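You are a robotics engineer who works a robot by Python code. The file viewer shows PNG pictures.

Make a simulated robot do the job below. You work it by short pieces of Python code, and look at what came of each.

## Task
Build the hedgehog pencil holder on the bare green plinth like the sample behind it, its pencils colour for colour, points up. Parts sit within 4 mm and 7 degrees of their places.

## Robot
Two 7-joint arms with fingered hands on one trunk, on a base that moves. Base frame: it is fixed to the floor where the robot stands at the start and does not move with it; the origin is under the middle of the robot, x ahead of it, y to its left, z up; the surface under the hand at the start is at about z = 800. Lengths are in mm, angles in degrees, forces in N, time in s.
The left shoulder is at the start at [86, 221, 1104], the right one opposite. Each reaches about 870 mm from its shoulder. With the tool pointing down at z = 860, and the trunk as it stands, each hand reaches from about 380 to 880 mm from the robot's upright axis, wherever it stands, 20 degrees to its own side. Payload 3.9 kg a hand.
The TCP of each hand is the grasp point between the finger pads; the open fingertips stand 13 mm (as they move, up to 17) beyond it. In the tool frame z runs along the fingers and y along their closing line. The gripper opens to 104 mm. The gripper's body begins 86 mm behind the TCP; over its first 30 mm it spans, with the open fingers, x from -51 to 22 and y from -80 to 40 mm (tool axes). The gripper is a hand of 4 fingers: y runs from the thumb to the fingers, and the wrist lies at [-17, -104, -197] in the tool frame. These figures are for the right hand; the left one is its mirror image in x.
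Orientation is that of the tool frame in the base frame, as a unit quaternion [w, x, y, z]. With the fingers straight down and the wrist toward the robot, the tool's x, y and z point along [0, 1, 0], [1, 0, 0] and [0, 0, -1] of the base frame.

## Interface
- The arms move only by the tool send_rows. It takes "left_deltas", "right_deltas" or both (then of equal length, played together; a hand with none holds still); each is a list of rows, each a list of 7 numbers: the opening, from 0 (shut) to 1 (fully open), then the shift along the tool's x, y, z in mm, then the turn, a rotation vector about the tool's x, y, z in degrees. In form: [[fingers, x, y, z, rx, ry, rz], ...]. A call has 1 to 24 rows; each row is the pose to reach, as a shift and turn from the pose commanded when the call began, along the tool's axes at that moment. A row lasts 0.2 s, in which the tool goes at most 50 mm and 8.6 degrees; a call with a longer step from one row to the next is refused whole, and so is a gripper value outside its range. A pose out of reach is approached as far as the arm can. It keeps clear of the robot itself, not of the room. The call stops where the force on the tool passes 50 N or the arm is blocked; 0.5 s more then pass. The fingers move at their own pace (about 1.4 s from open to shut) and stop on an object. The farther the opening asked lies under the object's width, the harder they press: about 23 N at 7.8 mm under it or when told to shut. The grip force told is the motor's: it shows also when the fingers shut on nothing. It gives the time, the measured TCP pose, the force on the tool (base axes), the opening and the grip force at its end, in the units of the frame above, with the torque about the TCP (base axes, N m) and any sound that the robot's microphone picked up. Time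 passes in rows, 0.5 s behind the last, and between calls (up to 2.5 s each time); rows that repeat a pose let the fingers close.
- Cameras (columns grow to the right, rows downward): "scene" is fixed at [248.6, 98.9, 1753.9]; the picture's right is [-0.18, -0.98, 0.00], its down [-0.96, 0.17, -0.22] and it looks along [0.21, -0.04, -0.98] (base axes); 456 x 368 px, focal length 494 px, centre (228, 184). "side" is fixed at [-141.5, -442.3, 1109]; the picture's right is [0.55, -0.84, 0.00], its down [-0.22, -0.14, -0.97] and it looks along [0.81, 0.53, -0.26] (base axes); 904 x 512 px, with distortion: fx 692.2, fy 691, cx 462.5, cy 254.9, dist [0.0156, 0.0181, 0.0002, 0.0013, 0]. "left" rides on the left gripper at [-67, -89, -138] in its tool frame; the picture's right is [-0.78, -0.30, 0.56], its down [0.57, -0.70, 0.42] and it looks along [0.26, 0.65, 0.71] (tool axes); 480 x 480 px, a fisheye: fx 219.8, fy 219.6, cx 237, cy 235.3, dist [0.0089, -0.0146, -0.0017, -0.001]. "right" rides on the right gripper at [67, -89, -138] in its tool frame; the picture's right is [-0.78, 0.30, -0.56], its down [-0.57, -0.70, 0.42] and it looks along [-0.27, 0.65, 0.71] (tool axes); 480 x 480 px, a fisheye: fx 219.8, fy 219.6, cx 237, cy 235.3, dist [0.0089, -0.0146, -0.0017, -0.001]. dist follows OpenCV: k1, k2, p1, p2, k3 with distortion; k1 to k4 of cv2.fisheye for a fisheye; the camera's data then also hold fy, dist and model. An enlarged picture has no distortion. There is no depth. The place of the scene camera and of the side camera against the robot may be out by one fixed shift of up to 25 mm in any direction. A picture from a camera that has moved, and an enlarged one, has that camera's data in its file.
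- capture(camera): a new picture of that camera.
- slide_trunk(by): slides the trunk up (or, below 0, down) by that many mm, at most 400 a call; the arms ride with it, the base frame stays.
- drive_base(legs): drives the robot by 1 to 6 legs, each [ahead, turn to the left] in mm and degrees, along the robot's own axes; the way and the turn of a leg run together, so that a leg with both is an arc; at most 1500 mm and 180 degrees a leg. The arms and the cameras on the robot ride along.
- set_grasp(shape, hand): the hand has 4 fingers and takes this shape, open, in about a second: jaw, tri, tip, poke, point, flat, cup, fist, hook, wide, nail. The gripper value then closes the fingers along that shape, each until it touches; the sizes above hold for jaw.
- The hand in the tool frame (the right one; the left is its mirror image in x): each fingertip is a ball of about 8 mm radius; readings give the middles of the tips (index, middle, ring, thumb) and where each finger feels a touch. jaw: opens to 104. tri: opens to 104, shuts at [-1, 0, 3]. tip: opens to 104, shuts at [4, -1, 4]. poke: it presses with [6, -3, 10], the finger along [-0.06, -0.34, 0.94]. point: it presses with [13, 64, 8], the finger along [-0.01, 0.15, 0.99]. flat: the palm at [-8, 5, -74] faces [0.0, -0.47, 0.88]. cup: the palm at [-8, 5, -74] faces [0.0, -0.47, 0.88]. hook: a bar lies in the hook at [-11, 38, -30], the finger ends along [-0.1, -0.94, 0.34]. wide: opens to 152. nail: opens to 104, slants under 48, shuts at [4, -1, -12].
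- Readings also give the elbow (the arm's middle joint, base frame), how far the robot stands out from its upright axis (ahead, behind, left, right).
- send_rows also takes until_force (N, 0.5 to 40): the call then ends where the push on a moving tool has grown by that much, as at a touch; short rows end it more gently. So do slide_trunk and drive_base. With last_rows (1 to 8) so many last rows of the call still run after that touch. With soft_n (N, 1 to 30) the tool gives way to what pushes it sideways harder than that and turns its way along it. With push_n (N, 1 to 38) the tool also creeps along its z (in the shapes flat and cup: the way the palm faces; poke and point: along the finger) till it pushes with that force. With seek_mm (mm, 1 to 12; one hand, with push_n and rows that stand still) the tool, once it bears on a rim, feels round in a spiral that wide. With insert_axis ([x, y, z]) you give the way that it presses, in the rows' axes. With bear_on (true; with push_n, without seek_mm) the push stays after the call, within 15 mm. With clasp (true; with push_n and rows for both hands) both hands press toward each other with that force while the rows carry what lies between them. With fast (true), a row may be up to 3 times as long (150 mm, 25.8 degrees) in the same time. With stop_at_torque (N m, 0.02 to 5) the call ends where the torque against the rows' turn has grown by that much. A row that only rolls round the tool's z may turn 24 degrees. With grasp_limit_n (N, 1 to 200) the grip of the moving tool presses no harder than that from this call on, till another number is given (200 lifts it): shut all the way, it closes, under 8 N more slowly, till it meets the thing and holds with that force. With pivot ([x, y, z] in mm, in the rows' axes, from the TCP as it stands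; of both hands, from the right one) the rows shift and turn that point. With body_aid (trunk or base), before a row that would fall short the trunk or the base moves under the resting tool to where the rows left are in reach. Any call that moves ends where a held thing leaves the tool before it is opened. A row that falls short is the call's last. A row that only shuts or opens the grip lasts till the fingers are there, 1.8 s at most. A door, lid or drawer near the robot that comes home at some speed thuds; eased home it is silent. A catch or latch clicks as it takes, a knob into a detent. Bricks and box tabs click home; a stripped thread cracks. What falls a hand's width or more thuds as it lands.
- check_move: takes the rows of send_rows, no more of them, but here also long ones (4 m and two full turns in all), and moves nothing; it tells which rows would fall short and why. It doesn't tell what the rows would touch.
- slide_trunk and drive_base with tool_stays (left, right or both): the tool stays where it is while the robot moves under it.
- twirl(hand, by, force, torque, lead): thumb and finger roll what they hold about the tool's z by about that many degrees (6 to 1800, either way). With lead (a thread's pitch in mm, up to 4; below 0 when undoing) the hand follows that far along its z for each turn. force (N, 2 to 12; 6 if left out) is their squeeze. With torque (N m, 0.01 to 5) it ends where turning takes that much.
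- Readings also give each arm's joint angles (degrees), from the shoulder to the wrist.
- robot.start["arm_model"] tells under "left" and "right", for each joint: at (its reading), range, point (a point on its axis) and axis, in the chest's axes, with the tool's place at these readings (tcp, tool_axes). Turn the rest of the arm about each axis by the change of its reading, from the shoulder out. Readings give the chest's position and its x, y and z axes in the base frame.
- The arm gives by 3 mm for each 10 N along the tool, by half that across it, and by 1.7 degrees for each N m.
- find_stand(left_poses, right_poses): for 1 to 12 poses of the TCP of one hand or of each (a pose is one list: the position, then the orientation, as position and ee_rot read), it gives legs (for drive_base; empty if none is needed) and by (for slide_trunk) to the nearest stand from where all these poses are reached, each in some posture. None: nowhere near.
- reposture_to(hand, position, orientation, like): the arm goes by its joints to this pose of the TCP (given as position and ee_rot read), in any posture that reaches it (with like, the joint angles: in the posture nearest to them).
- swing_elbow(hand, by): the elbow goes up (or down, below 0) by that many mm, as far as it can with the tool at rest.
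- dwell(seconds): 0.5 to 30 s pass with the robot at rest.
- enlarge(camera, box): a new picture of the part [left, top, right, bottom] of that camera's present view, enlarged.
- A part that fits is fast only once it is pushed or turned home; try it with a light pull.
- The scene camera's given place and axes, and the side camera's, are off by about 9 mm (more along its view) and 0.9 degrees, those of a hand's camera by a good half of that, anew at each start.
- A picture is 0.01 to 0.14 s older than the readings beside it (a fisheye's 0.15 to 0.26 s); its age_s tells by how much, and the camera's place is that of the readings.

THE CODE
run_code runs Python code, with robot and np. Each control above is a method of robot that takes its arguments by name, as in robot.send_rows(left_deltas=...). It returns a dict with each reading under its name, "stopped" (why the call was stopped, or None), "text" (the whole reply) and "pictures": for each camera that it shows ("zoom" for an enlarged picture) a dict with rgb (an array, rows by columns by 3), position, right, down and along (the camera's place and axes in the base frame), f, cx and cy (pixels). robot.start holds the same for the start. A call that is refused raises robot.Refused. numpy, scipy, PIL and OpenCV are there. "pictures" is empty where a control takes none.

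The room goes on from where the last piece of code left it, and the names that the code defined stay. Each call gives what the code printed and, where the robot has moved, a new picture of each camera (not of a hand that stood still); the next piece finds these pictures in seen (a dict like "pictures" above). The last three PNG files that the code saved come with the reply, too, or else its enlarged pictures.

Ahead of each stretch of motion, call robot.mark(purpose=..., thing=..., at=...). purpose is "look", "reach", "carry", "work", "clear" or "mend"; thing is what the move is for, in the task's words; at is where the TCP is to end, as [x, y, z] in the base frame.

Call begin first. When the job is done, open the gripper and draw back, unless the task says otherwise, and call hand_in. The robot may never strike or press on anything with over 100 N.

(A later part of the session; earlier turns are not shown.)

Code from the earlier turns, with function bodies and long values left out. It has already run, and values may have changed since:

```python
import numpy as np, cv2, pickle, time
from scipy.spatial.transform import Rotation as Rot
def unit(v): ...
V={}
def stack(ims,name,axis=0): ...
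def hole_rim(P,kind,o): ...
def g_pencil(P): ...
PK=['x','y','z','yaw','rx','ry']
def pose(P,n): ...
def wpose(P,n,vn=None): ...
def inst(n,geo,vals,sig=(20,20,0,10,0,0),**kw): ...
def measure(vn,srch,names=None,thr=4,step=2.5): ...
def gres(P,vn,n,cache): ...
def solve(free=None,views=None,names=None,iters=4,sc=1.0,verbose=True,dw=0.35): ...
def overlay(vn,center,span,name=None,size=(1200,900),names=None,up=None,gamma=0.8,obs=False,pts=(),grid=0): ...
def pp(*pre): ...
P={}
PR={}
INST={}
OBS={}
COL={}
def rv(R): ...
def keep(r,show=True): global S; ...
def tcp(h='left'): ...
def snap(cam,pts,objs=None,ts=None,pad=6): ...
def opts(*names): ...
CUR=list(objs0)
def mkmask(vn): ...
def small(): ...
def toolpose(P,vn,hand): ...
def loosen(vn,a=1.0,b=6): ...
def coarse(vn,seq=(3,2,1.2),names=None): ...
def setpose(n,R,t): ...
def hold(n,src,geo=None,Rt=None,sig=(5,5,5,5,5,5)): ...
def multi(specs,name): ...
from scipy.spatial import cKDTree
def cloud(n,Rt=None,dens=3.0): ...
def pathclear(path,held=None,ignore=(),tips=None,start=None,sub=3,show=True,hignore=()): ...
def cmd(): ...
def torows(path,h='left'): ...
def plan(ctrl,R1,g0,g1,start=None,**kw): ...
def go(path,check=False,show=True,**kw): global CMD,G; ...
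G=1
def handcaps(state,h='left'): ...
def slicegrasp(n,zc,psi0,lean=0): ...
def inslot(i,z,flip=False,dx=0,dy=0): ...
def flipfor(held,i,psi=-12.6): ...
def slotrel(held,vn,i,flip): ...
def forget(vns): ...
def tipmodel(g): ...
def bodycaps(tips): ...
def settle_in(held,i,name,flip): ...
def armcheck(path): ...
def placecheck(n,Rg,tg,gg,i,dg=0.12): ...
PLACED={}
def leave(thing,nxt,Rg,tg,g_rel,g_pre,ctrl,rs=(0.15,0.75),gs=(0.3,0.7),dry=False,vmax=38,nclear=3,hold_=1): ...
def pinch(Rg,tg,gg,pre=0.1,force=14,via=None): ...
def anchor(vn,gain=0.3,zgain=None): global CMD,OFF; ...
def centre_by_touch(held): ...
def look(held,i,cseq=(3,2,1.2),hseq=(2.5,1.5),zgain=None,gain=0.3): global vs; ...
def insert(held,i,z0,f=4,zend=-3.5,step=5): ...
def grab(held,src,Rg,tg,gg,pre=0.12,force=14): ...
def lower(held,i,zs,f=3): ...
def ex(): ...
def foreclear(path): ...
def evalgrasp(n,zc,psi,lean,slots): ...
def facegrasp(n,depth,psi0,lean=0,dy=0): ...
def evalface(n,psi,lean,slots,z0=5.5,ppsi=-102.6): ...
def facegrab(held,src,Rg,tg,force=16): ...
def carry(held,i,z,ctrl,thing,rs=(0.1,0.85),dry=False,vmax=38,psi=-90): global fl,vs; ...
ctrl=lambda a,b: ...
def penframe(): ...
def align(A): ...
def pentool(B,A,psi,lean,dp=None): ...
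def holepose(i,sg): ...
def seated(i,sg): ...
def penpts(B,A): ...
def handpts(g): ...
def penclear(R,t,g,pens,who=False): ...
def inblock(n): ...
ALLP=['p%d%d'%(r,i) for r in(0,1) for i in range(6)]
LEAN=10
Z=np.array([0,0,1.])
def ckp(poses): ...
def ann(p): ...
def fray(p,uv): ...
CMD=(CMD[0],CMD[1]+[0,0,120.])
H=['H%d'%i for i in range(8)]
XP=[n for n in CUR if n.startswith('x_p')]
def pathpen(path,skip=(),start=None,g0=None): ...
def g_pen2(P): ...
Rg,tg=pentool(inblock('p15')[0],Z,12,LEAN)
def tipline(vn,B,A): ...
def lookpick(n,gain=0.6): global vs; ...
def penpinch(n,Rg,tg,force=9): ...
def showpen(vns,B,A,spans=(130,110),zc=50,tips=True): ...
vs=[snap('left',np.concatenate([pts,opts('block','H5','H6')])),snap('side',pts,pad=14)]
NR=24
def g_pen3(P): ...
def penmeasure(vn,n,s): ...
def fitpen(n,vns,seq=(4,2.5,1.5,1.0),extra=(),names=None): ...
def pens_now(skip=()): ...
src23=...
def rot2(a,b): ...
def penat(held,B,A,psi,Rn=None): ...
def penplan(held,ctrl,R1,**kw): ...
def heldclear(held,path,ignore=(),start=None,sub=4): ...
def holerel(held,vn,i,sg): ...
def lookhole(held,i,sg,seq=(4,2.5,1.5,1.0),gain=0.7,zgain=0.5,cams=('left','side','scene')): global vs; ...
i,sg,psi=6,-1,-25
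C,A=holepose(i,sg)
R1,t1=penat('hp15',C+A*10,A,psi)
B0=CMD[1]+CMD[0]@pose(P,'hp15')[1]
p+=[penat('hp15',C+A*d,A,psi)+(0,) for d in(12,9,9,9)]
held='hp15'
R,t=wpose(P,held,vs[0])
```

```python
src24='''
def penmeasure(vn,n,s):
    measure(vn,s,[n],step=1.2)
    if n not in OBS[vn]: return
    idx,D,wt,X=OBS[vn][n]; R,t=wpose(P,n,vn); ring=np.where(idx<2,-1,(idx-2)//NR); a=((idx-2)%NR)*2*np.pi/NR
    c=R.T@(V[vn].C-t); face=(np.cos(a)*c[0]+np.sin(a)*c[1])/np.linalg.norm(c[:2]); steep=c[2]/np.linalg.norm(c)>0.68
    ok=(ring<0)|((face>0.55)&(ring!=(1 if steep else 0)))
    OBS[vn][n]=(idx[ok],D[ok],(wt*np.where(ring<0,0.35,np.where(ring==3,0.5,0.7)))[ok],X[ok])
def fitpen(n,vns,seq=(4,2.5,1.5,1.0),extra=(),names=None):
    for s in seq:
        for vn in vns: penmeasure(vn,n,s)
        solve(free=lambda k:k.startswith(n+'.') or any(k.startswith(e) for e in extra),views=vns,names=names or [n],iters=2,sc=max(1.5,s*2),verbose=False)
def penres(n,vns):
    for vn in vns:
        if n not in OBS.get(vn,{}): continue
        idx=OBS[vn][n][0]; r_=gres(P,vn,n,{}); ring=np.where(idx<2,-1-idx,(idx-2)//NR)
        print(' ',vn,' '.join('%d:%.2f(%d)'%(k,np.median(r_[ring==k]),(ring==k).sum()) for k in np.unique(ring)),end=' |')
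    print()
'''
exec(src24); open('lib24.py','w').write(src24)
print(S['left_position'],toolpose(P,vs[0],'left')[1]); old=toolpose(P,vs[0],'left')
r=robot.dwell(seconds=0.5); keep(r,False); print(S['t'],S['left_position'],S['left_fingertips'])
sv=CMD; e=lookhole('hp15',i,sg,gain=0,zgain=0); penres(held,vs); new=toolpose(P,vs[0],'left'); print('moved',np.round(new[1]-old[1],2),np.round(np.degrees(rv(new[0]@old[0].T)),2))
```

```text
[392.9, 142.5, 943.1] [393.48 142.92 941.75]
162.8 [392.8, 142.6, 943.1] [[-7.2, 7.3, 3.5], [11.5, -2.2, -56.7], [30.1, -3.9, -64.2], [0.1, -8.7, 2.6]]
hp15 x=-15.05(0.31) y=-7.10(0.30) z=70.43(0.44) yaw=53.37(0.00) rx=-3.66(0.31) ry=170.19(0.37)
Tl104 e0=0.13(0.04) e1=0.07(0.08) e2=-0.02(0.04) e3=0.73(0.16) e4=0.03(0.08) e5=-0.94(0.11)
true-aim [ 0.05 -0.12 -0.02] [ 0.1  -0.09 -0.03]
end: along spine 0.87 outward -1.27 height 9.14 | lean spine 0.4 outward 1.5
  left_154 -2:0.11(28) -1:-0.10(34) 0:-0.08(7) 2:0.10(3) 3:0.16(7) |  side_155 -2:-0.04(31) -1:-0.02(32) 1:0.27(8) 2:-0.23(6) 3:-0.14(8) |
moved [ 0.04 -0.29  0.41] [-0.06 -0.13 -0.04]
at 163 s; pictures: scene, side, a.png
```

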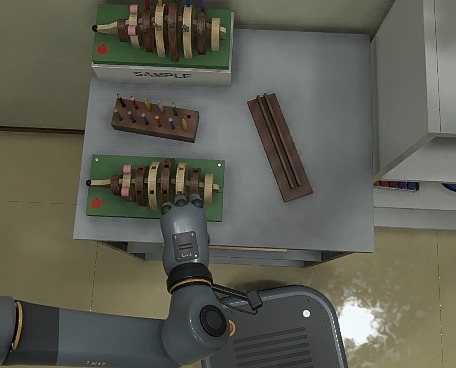

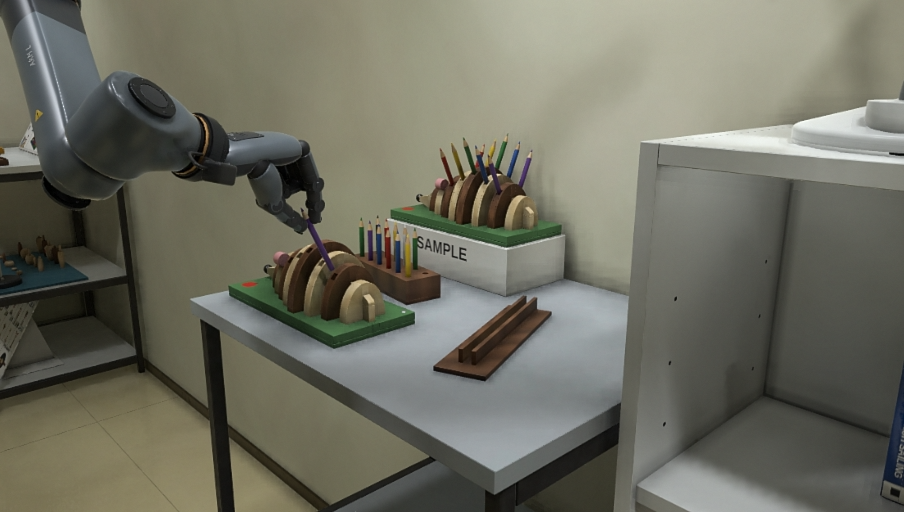

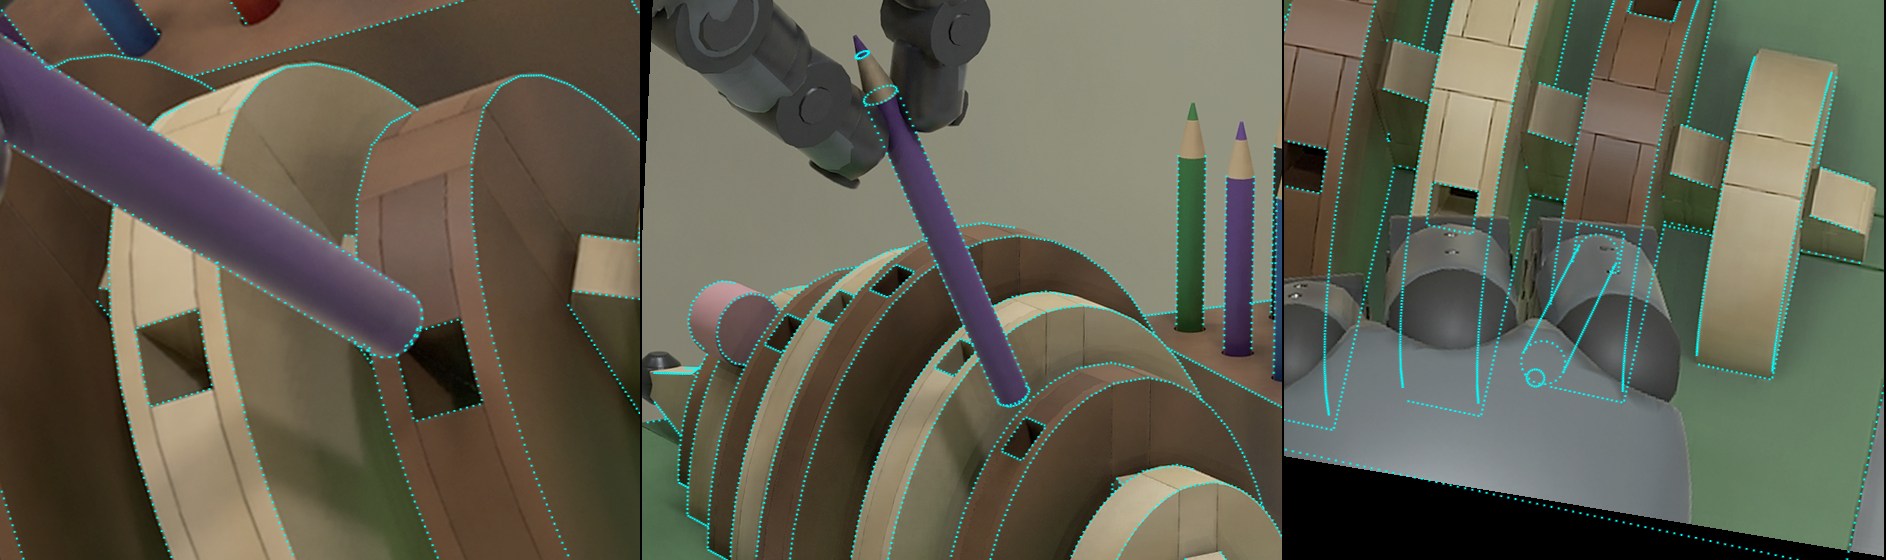

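```python
src25='''
def feed(held,i,sg,ds,f=2.0,off=(0,0),Rn=None):
    C,A=holepose(i,sg); ex_=wpose(P,'SP')[0][:,0]; ex_=unit(ex_-A*(ex_@A)); ey=np.cross(A,ex_)*sg
    return go([penat(held,C+A*d+ex_*off[0]+ey*off[1],A,0,Rn=CMD[0] if Rn is None else Rn)+(G,) for d in ds],until_force=f)
'''
exec(src25); open('lib25.py','w').write(src25)
anchor(vs[0],1.0)
r=feed(held,i,sg,[7,4.5,2,0,-2,-4,-4]); e=lookhole(held,i,sg,(2.5,1.5,1.0),gain=0.5,cams=('left','side')); penres(held,vs)
```

```text
true-aim [ 0.05 -0.12 -0.02] [ 0.1  -0.09 -0.03]
t 164.6 rows 7  pos [398.8 141.6 932.3] read-aim [-0.8 -1.1  1.9] [-0.2  0.2  0.2] F [0.0, -0.7, -0.3] open 2.2 grip 8.9
   tips [[-7.2, 7.3, 3.5], [11.5, -2.2, -56.7], [30.1, -3.9, -64.2], [0.1, -8.7, 2.6]] touch [[-5.2, 2.5, 3.9], None, None, [-2.8, -3.4, 3.0]] q [  49   55 -123  118  -38  -89  131] chest z 1368.4 []
hp15 x=-14.69(0.56) y=-8.95(0.47) z=71.00(0.51) yaw=53.37(0.00) rx=-2.66(0.41) ry=168.67(0.66)
Tl106 e0=0.07(0.04) e1=-0.12(0.09) e2=-0.03(0.04) e3=1.42(0.16) e4=-0.62(0.08) e5=-0.26(0.11)
true-aim [ 0.6  -1.71  1.61] [-0.15  0.06  0.2 ]
end: along spine 1.31 outward 0.33 height -3.61 | lean spine -0.7 outward -1.8
  left_157 -2:0.20(27) -1:-0.03(29) 0:-0.08(2) 2:-0.02(5) 3:-0.00(7) |  side_158 -2:-0.11(29) -1:-0.05(29) 2:-0.01(7) 3:0.03(8) |
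at 165 s; pictures: scene, left, side, a.png
```

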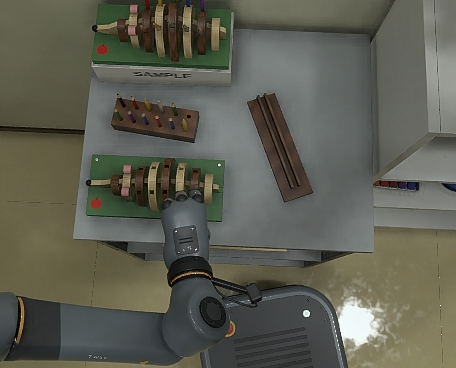

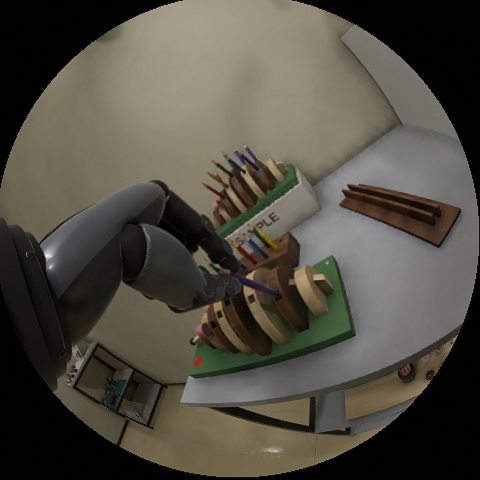

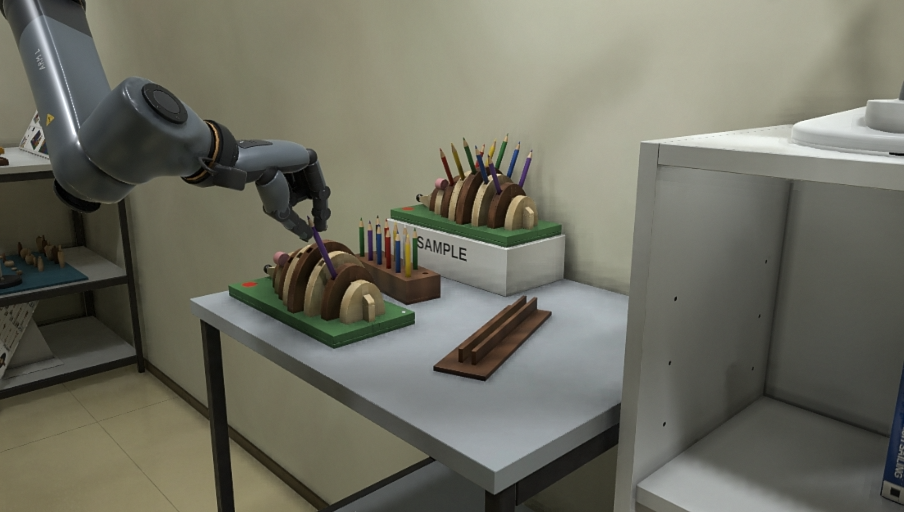

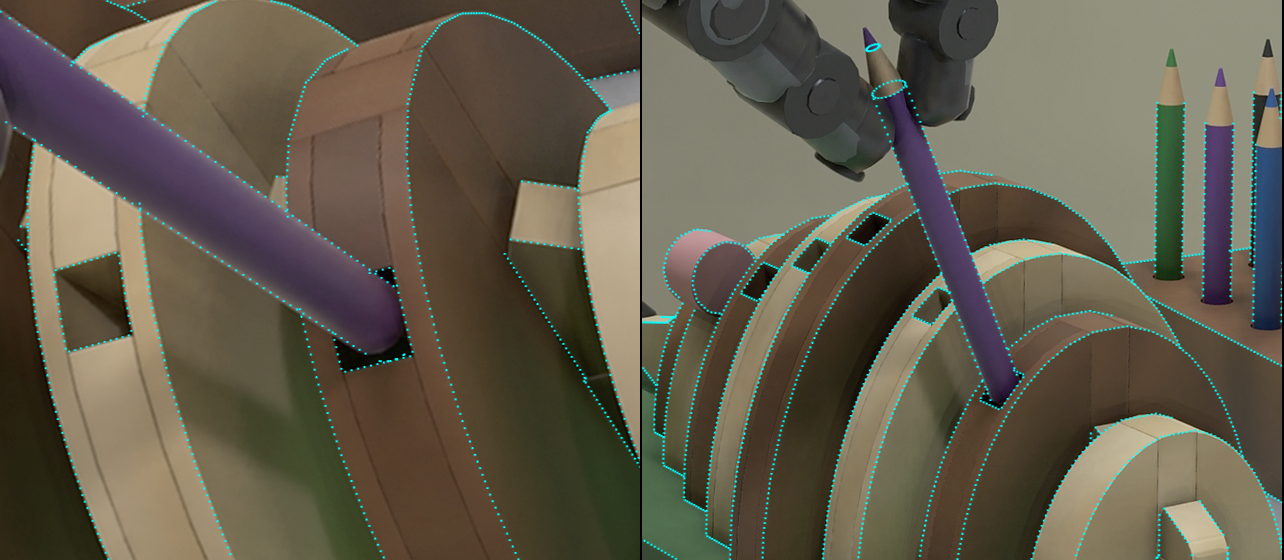

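```python
src26='''
def push(held,i,sg,ds,f=3.0):
    """keep the hand's orientation, lead the pinched point along the hole's axis; ds: height of the end over the rim"""
    C,A=holepose(i,sg); Rh,th=pose(P,held); q=th+Rh[:,2]*70; R=CMD[0]
    return go([(R,C+A*(d+70)-R@q,G) for d in ds],until_force=f)
'''
exec(src26); open('lib26.py','w').write(src26)
r=push(held,i,sg,[-7,-11.5,-16,-20,-23,-25,-25.5]); e=lookhole(held,i,sg,(2.5,1.5,1.0),gain=0.3,cams=('left','side')); penres(held,vs)
```

```text
t 166.3 rows 7  pos [405.7 138.9 910.2] read-aim [-1.6 -1.  -1.1] [-0.3 -0.   0. ] F [0.0, -0.7, 0.8] open 2.2 grip 8.8
   tips [[-7.2, 7.3, 3.5], [11.5, -2.2, -56.7], [30.1, -3.9, -64.2], [0.1, -8.7, 2.6]] touch [[-4.5, 3.3, 3.7], None, None, [-3.2, -3.6, 2.9]] q [  48   53 -122  113  -37  -87  132] chest z 1368.4 []
hp15 x=-16.02(1.49) y=-7.56(1.36) z=72.64(0.62) yaw=53.37(0.00) rx=-4.11(0.73) ry=167.78(1.70)
Tl108 e0=0.23(0.04) e1=0.00(0.10) e2=0.10(0.04) e3=0.80(0.15) e4=0.76(0.07) e5=0.35(0.12)
true-aim [-0.82 -0.26 -0.77] [-0.05 -0.01  0.1 ]
end: along spine 2.00 outward 1.41 height -27.55 | lean spine -2.2 outward -1.5
  left_159 -2:-0.04(13) -1:-0.09(15) 2:0.05(5) 3:0.01(8) |  side_160 -2:0.09(17) -1:-0.16(17) 2:-0.06(4) 3:-0.03(8) |
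at 166 s; pictures: scene, left, side, a.png
```

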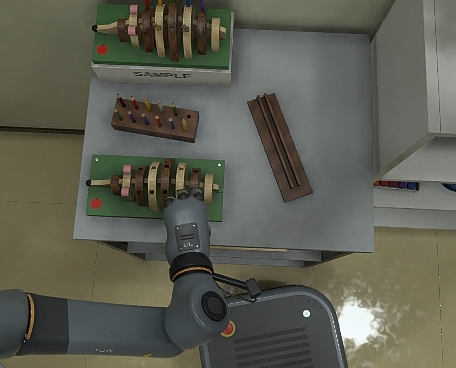

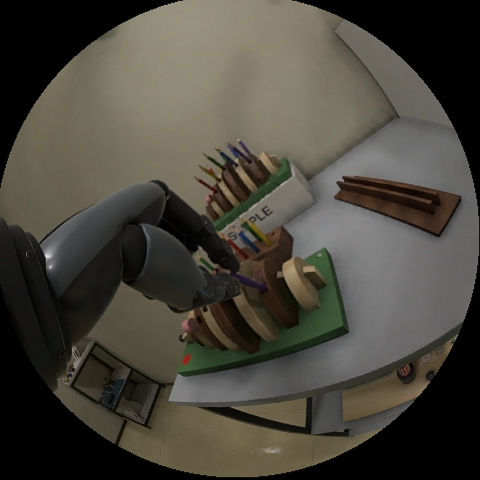

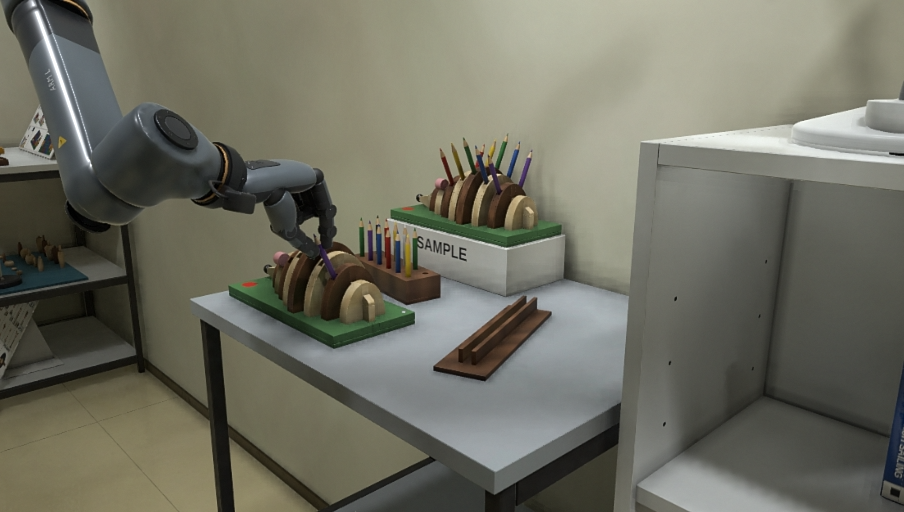

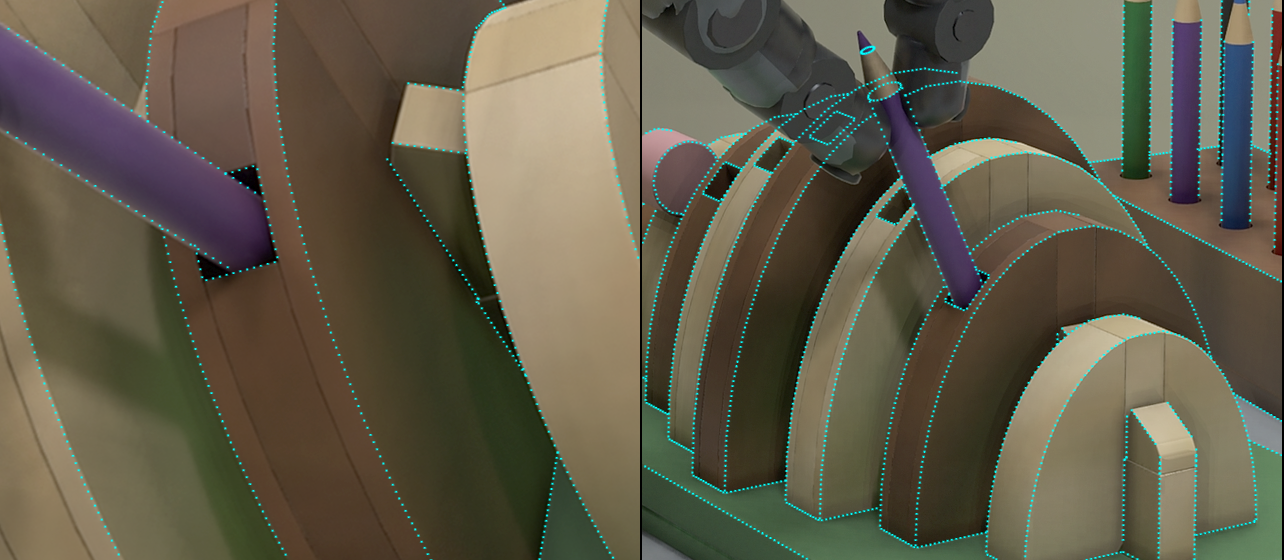

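```python
src27='''
PEN={}
def placed_pen(held,i,sg):
    n='Q%d%s'%(i,'nf'[sg>0]); B,A=seated(i,sg); CUR.remove(held); inst(n,g_pen3,[0]*6,sig=(0.4,0.4,3,0,1.5,1.5)); setpose(n,align(A),B); CUR.append(n); PEN[i,sg]=n; COL[n]=COL[held[1:]]; return n
def nextpen(i,sg,n,psi,mid=(),dry=False,rs=(0.15,0.75),out=34,top=60):
    global Rg,tg
    A=holepose(i,sg)[1]; a=CMD[1]; Rg,tg=pentool(inblock(n)[0],Z,psi,LEAN); g=0.13; q=PEN[i,sg]
    p0=[(CMD[0],a,g),(CMD[0],a+A*9,g),(CMD[0],a+A*26,g)]
    p=plan([a+A*(out+16)]+[np.array(m,float) for m in mid]+[tg+[0,0,top+20],tg+[0,0,top-15],tg+[0,0,26]],Rg,g,g,start=(CMD[0],a+A*26),rs=rs,vmax=36,wmax=8.4)
    p+=[(Rg,tg+[0,0,z],g) for z in(17,12,12)]
    pathpen(p0,(q,),g0=g); pathpen(p,(n,),start=p0[-1][:2],g0=g); pathclear(p0+p,tips=tipmodel,ignore=[k for k in CUR if k[0]=='Q' or k in ALLP],g0=g)
    c=robot.check_move(left_deltas=torows((p0+p)[:24]))['text']; print('rows',len(p0+p),c.split('left fingertips')[0])
    if dry: print([np.round(x[1]).astype(int).tolist() for x in p0+p]); return
    assert c.startswith('every row')
    robot.mark(purpose='clear',thing=COL[q]+' pencil',at=[float(x) for x in p0[-1][1]])
    r=go(p0,show=False)
    if r['stopped']: print(r['text']); return
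    robot.mark(purpose='reach',thing=COL[n]+' pencil',at=[float(x) for x in tg])
    r=go(p)
    if r['stopped']: return
    lookpick(n); checkpen(i,sg)
def checkpen(i,sg):
    q=PEN[i,sg]; vq=[snap(c,np.concatenate([opts(q),[inblock(q)[0]+inblock(q)[1]*93]]),pad=8) for c in('side','scene')]
    for vn in vq: mkmask(vn)
    fitpen(q,vq,(3,2,1.2)); holerel(q,None,i,sg); penres(q,vq); R,t=wpose(P,q)
    multi([(vq[0],t+R[:,2]*55,110,(500,460)),(vq[1],t+R[:,2]*55,110,(500,460))],'b'); forget(vq)
'''
exec(src27); open('lib27.py','w').write(src27)
placed_pen('hp15',6,-1)
nextpen(6,-1,'p05',-30,mid=[[470,135,985]],dry=True)
```

```text
hand to pencils (99,)
hand to pencils (7.7, 'thumbtip', 0)
clearance: indextip-H5 29.2 (row 0), thumbtip-block 45.2 (row 12), thumb-H4 50.9 (row 12), thumbtip-table 78.9 (row 12), index-splinth 80.4 (row 12), indexbase-x_s4 84.6 (row 11)
rows 14 every row is in reach

[[407, 140, 911], [403, 141, 919], [397, 142, 935], [399, 143, 950], [426, 140, 966], [461, 137, 973], [496, 134, 974], [531, 132, 966], [558, 131, 944], [564, 131, 920], [564, 131, 907], [564, 131, 898], [564, 131, 893], [564, 131, 893]]
at 166 s; pictures: scene, side
```

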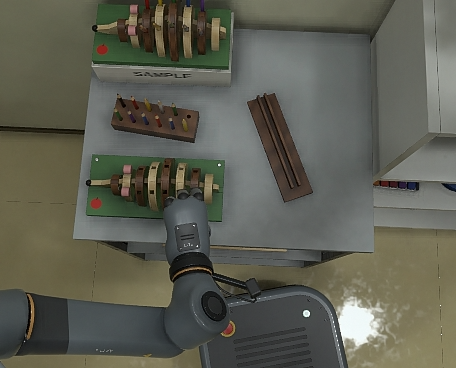

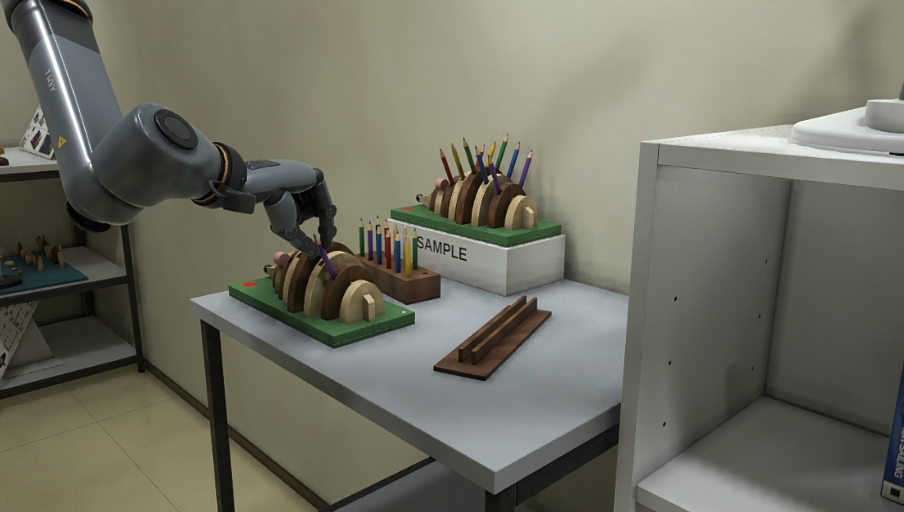

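```python
nextpen(6,-1,'p05',-30,mid=[[465,135,985]])
```

```text
hand to pencils (99,)
hand to pencils (7.8, 'thumbtip', 0)
clearance: indextip-H5 29.2 (row 0), thumbtip-block 45.2 (row 12), thumb-H4 50.9 (row 12), thumbtip-table 78.9 (row 12), index-splinth 80.4 (row 12), indexbase-x_s4 84.6 (row 11)
rows 14 every row is in reach

t 170.6 rows 11  pos [563.8 129.1 895.4] read-aim [-0.1 -1.6  2.3] [-0.3 -0.2  0.1] F [0.6, 0.5, -0.6] open 12.7 grip 0.0
   tips [[-8.4, 13.6, 4.7], [10.4, -2.7, -46.2], [30.5, -6.9, -54.8], [-0.4, -15.6, 2.6]] touch None q [  64   49 -112   97    3  -51  110] chest z 1369.1 []
Tl110 e0=0.21(0.04) e1=0.06(0.03) e2=0.06(0.02) e3=0.22(0.05) e4=1.07(0.05) e5=-1.69(0.07)
true-aim [ 0.11 -0.57  0.65] [-0.11 -0.12  0.19]
pinch middle - pencil axis: across 1.42 along 0.17 | below tip 6.6 | tip gap 30.3
end: along spine 0.11 outward 0.44 height -26.80 | lean spine 0.8 outward 0.2
  side_163 -2:-0.02(24) -1:-0.13(25) 2:-0.06(8) 3:0.03(8) |
at 171 s; pictures: scene, left, side, a.png, b.png
```

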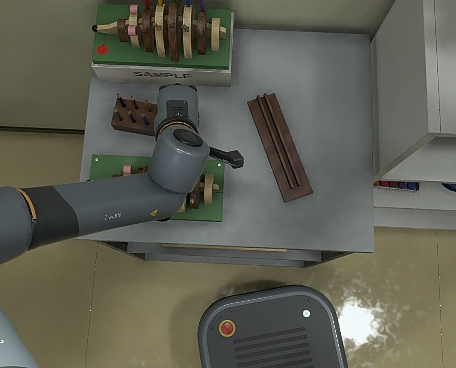

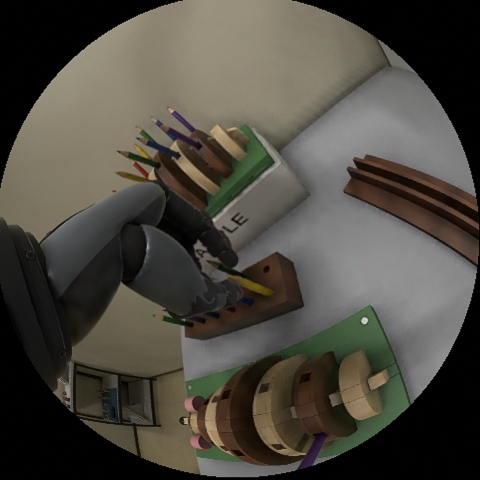

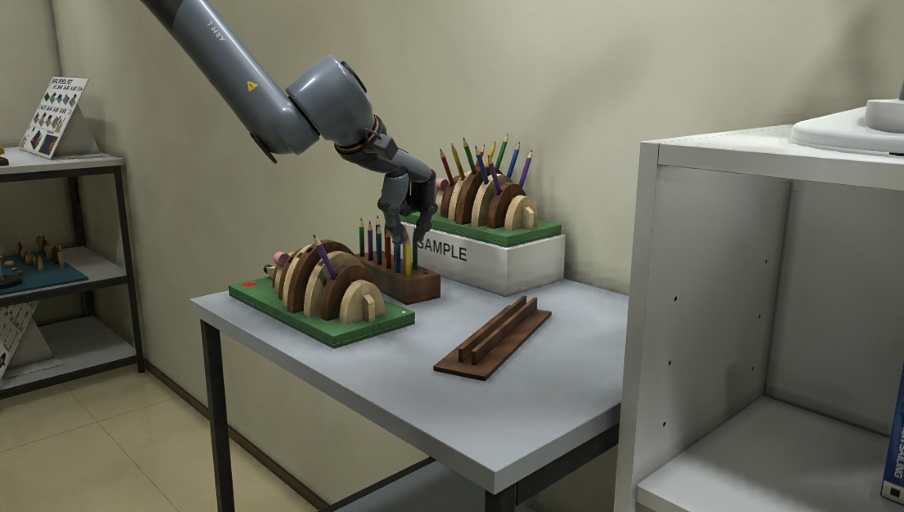

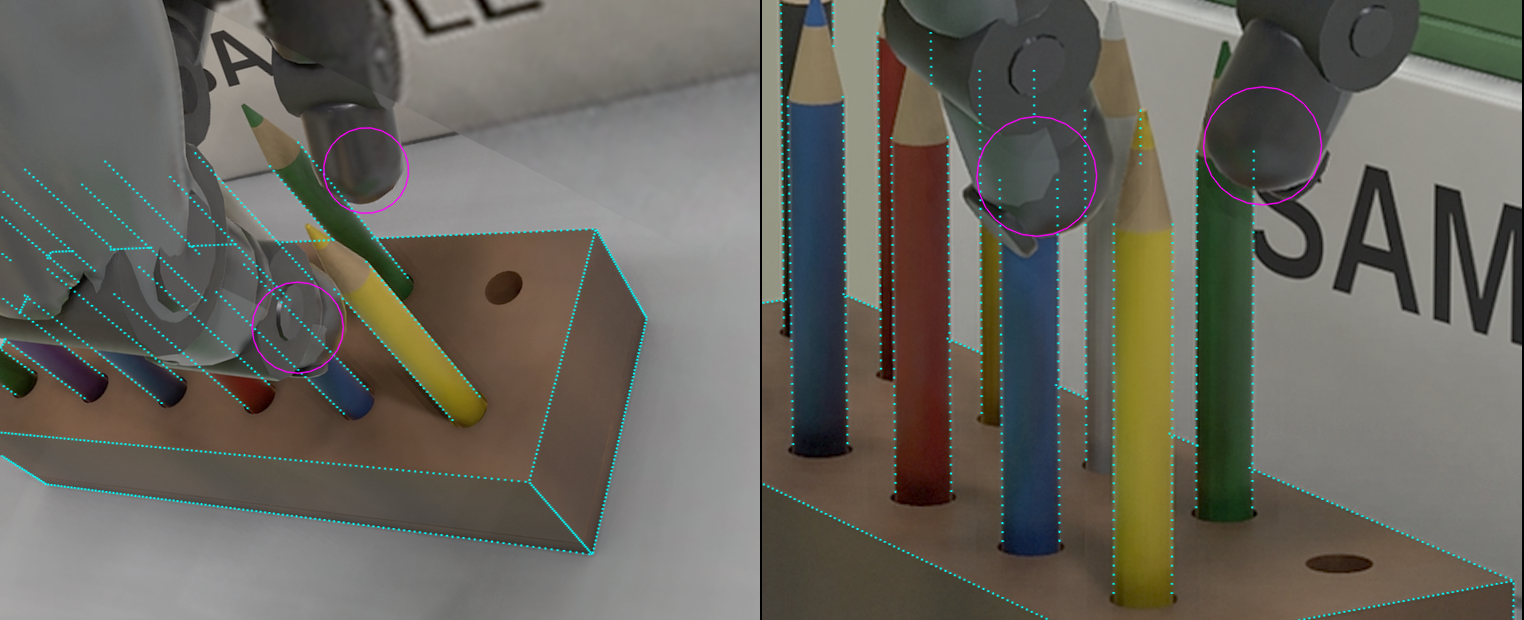

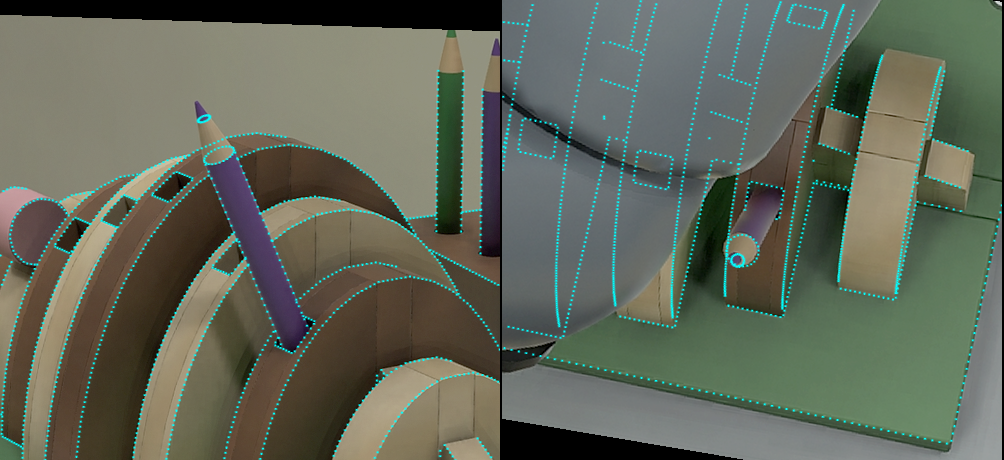

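```python
src28='''
def takepen(n):
    global vs
    ok=penpinch(n,Rg,tg)
    forget(vs); near=[k for k in ALLP if k in CUR and k!=n]
    vs=[snap('left',opts('block',n,*near,'H4','H5','H6','H3'))]; mkmask(vs[0])
    coarse(vs[0],(4,2.5,1.5,1.0),['block','plinth']+near+H[2:7]); anchor(vs[0],0.5,0.4); tipline(vs[0],*inblock(n))
    R0,t0=toolpose(P,vs[0],'left'); R,t=wpose(P,n); h='h'+n; hold(h,n,geo=g_pen3,sig=(3,3,1.5,0,4,4)); setpose(h,R0.T@R,R0.T@(t+[0,0,0.3]-t0)); pp(h); return ok
def carrypen(held,i,sg,psi,mid,dry=False,lift=40,rs=(0.1,0.8),stop=9,high=34):
    C,A=holepose(i,sg); R1,t1=penat(held,C+A*10,A,psi); th=pose(P,held)[1]; a=CMD[1]; B0=a+CMD[0]@th
    p0=[(CMD[0],a+[0,0,z],G) for z in(6,19,lift)]
    p=plan([B0+m for m in mid[:1]]+[np.array(m,float) for m in mid[1:]]+[C+A*high,C+A*17],R1,G,G,start=(CMD[0],B0+[0,0,lift]),rs=rs,vmax=32)
    p=[(R,B-R@th,g) for R,B,g in p]+[penat(held,C+A*d,A,psi)+(G,) for d in(stop+3,stop,stop,stop)]
    heldclear(held,p,start=p0[-1][:2]); pathpen(p0+p); pe=[penat(held,C+A*d,A,psi)+(G,) for d in(-10,-26)]; pathpen(pe+[pe[-1][:2]+(0.15,)],start=p[-1][:2])
    pathclear(p0+p+pe,tips=tipmodel,ignore=[k for k in CUR if k[0]=='Q' or k in ALLP])
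    c=robot.check_move(left_deltas=torows((p0+p)[:22]+pe))['text']; print('rows',len(p0+p),c.split('left fingertips')[0])
    if dry: print([np.round(t+R@th).astype(int).tolist() for R,t,g in p0+p]); return
    assert c.startswith('every row')
    robot.mark(purpose='carry',thing=COL[held[1:]]+' pencil',at=[float(x) for x in pe[-1][1]])
    r=go(p0+p)
    if r['stopped']: return
    e=lookhole(held,i,sg); penres(held,vs); return e
'''
exec(src28); open('lib28.py','w').write(src28)
vq=snap('side',opts(*XP),pad=12); mkmask(vq)
for n in ('x_p6n','x_p5n','x_p4n','x_p6f','x_p5f'):
    INST[n]['geo']=g_pen3; P[n+'.z']-=0.8; R,t=pose(P,n)
    for k,s in zip(PK,(0.3,0.5,3,0,1,0.5)): PR[n+'.'+k]=(P[n+'.'+k],s)
    fitpen(n,[vq],(3,2,1.2)); R,t=pose(P,n); y,z=hole_rim(P,INST[INST[n]['parent']]['kind'],0); print(n,'end height %.2f'%((t-[0,np.sign(t[1])*y,z])@R[:,2]),end=' '); penres(n,[vq])
forget([vq])
ok=takepen('p05')
C,A=holepose(3,-1); carrypen('hp05',3,-1,-25,[[-8,0,85],[500,165,935],C+A*58+[22,-6,0]],dry=True)
```

```text
Traceback (most recent call last):
  File "code142", line 29, in <module>
    fitpen(n,[vq],(3,2,1.2)); R,t=pose(P,n); y,z=hole_rim(P,INST[INST[n]['parent']]['kind'],0); print(n,'end height %.2f'%((t-[0,np.sign(t[1])*y,z])@R[:,2]),end=' '); penres(n,[vq])
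                                                            ~~~~~~~~~~~~~~~~~~~~~~~^^^^^^^^
KeyError: 'kind'
at 171 s; pictures: 1618_zoom.png, 1619_zoom.png
```

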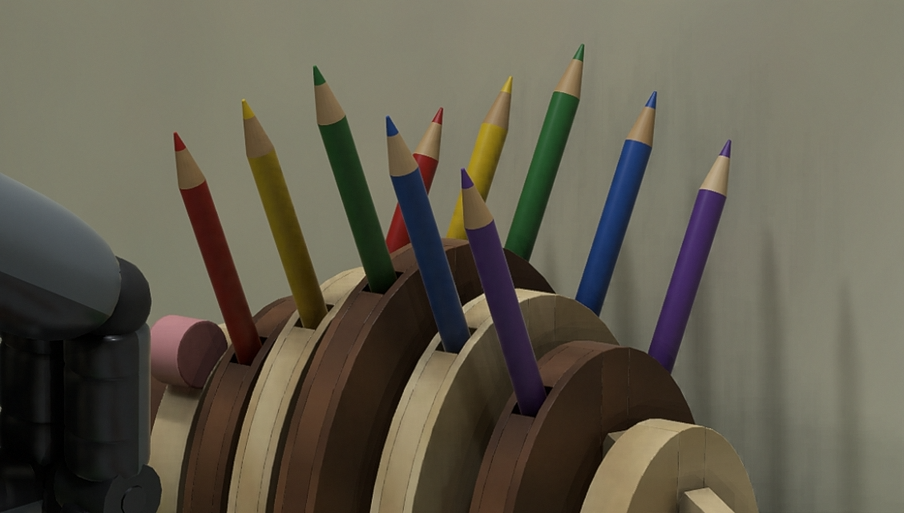

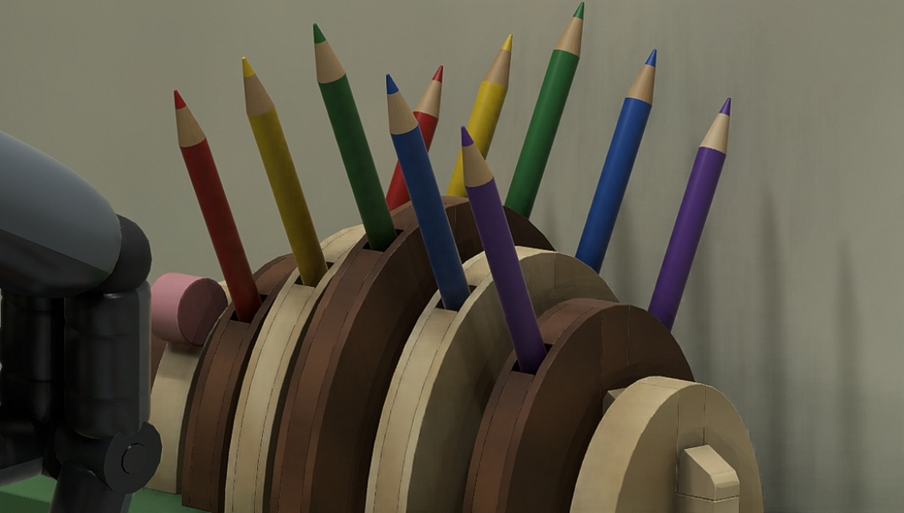

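```python
KIND={2:'mid',3:'light',4:'big',5:'light',6:'mid'}
for n in ('x_p6n','x_p5n','x_p4n','x_p6f','x_p5f'):
    INST[n]['geo']=g_pen3
    for k,s in zip(PK,(0.3,0.5,3,0,1,0.5)): PR[n+'.'+k]=(P[n+'.'+k],s)
    fitpen(n,[vq],(3,2,1.2)); R,t=pose(P,n); y,z=hole_rim(P,KIND[int(n[3])],0); print(n,'end height %.2f'%((t-[0,np.sign(t[1])*y,z])@R[:,2]),end=' '); penres(n,[vq])
forget([vq])
ok=takepen('p05')
C,A=holepose(3,-1); carrypen('hp05',3,-1,-25,[[-8,0,85],[500,165,935],C+A*58+[22,-6,0]],dry=True); small()
```

```text
x_p6n end height -26.57   side_165 -2:-0.01(25) -1:-0.03(24) 2:-0.04(8) 3:0.03(8) |
x_p5n end height -24.09   side_165 -2:0.13(27) -1:0.12(26) 2:-1.03(2) 3:0.25(8) |
x_p4n end height -25.09   side_165 -2:0.01(25) -1:0.02(26) 3:0.06(8) |
x_p6f end height -26.71   side_165 -2:0.06(22) -1:0.07(24) 2:-0.03(8) 3:0.01(8) |
x_p5f end height -24.70   side_165 -2:-0.02(24) -1:-0.03(25) 2:-0.13(2) 3:0.09(7) |
t 172.6 rows 4  pos [564.5 129.9 882. ] read-aim [ 0.6 -0.8  0.9] [-0.3 -0.2  0.1] F [0.4, -0.3, 0.0] open 3.4 grip 8.5
   tips [[-7.2, 6.7, 3.5], [10.8, -3.0, -50.9], [30.3, -7.4, -59.1], [2.1, -7.8, 1.5]] touch [[-2.4, 4.4, 4.7], None, None, [0.6, -2.5, 3.0]] q [  64   47 -114   95    2  -50  111] chest z 1367.7 []
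grip ok True
true-aim [ 0.28 -0.67 -0.29] [-0.22 -0.19  0.13]
pinch middle - pencil axis: across -0.34 along 0.17 | below tip 18.1 | tip gap 17.3
hp05 x=-12.81(0.00) y=-9.47(0.00) z=72.80(0.00) yaw=12.30(0.00) rx=5.08(0.00) ry=170.62(0.00)
pencil to: H3 8.3 (row 10), block 14.0 (row 0), H4 18.3 (row 8), p04 19.4 (row 0)
hand to pencils (14.3, 'thumbtip', 0)
hand to pencils (63.4, 'indextip', 1)
clearance: indextip-H4 28.9 (row 17), thumbtip-block 35.8 (row 0), thumbtip-table 69.5 (row 0), indexbase-splinth 79.8 (row 0), ringbase-H3 84.7 (row 17), indexbase-x_s4 88.4 (row 2)
rows 16 every row is in reach

[[563, 128, 812], [563, 128, 825], [563, 128, 846], [560, 129, 859], [549, 133, 884], [532, 144, 905], [511, 157, 920], [488, 173, 929], [464, 189, 932], [440, 203, 924], [432, 208, 906], [435, 207, 896], [437, 207, 891], [438, 207, 888], [438, 207, 888], [438, 207, 888]]
at 173 s; pictures: scene, left, side, none.png
```

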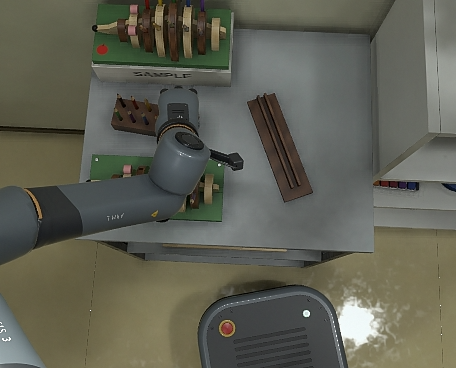

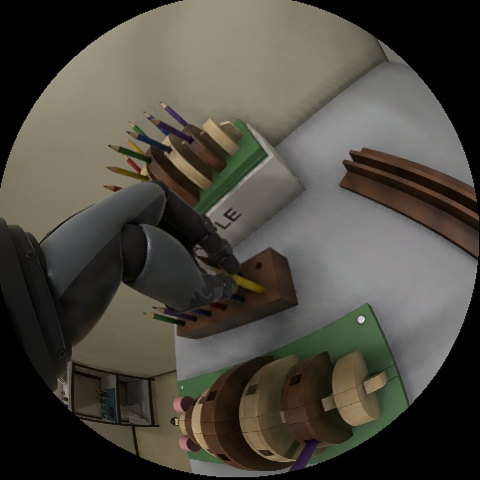

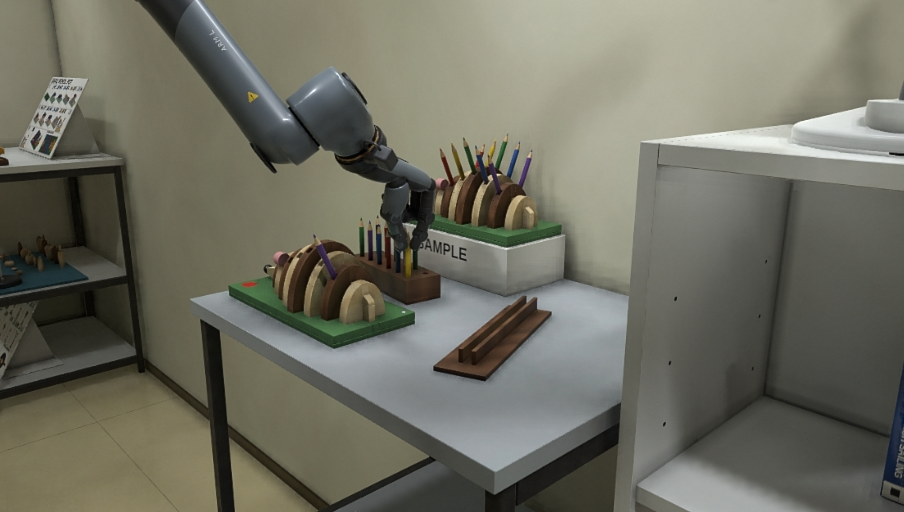

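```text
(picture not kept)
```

```python
P['ho.d']=26.6
held,i,sg='hp05',3,-1
e=carrypen(held,i,sg,-25,[[-8,0,85],[500,165,935],C+A*58+[22,-6,0]])
```

```text
pencil to: H3 8.3 (row 10), block 14.0 (row 0), H4 18.3 (row 8), p04 19.4 (row 0)
hand to pencils (14.3, 'thumbtip', 0)
hand to pencils (63.4, 'indextip', 1)
clearance: indextip-H4 28.9 (row 17), thumbtip-block 35.8 (row 0), thumbtip-table 69.5 (row 0), indexbase-splinth 79.8 (row 0), ringbase-H3 84.7 (row 17), indexbase-x_s4 88.4 (row 2)
rows 16 every row is in reach

t 176.3 rows 16  pos [407.5 216.1 955.6] read-aim [-1.3  0.6 -0.7] [-0.3  0.3 -0.2] F [-0.09, -0.17, -0.12] open 0.6 grip 5.1
   tips [[-7.0, 6.4, 3.6], [10.5, -3.2, -56.7], [29.9, -5.0, -62.5], [-1.9, -6.4, 1.9]] touch None q [  48   72 -122  121  -48  -78  136] chest z 1371.8 []
hp05 x=-14.25(0.51) y=-7.87(0.61) z=74.21(0.60) yaw=12.30(0.00) rx=6.53(0.66) ry=169.58(0.57)
Tl113 e0=0.17(0.03) e1=-0.03(0.08) e2=0.10(0.03) e3=1.04(0.16) e4=0.60(0.07) e5=0.50(0.10)
true-aim [-0.28  1.19 -0.22] [-0.1   0.24 -0.1 ]
end: along spine 0.00 outward -1.10 height 7.58 | lean spine -1.2 outward -1.7
  left_167 -2:-0.18(6) -1:0.05(12) 0:-0.06(6) 3:0.02(8) |  side_168 1:-0.09(8) 3:-0.25(2) |  scene_169 0:0.02(1) |
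at 177 s; pictures: scene, left, side, a.png
```

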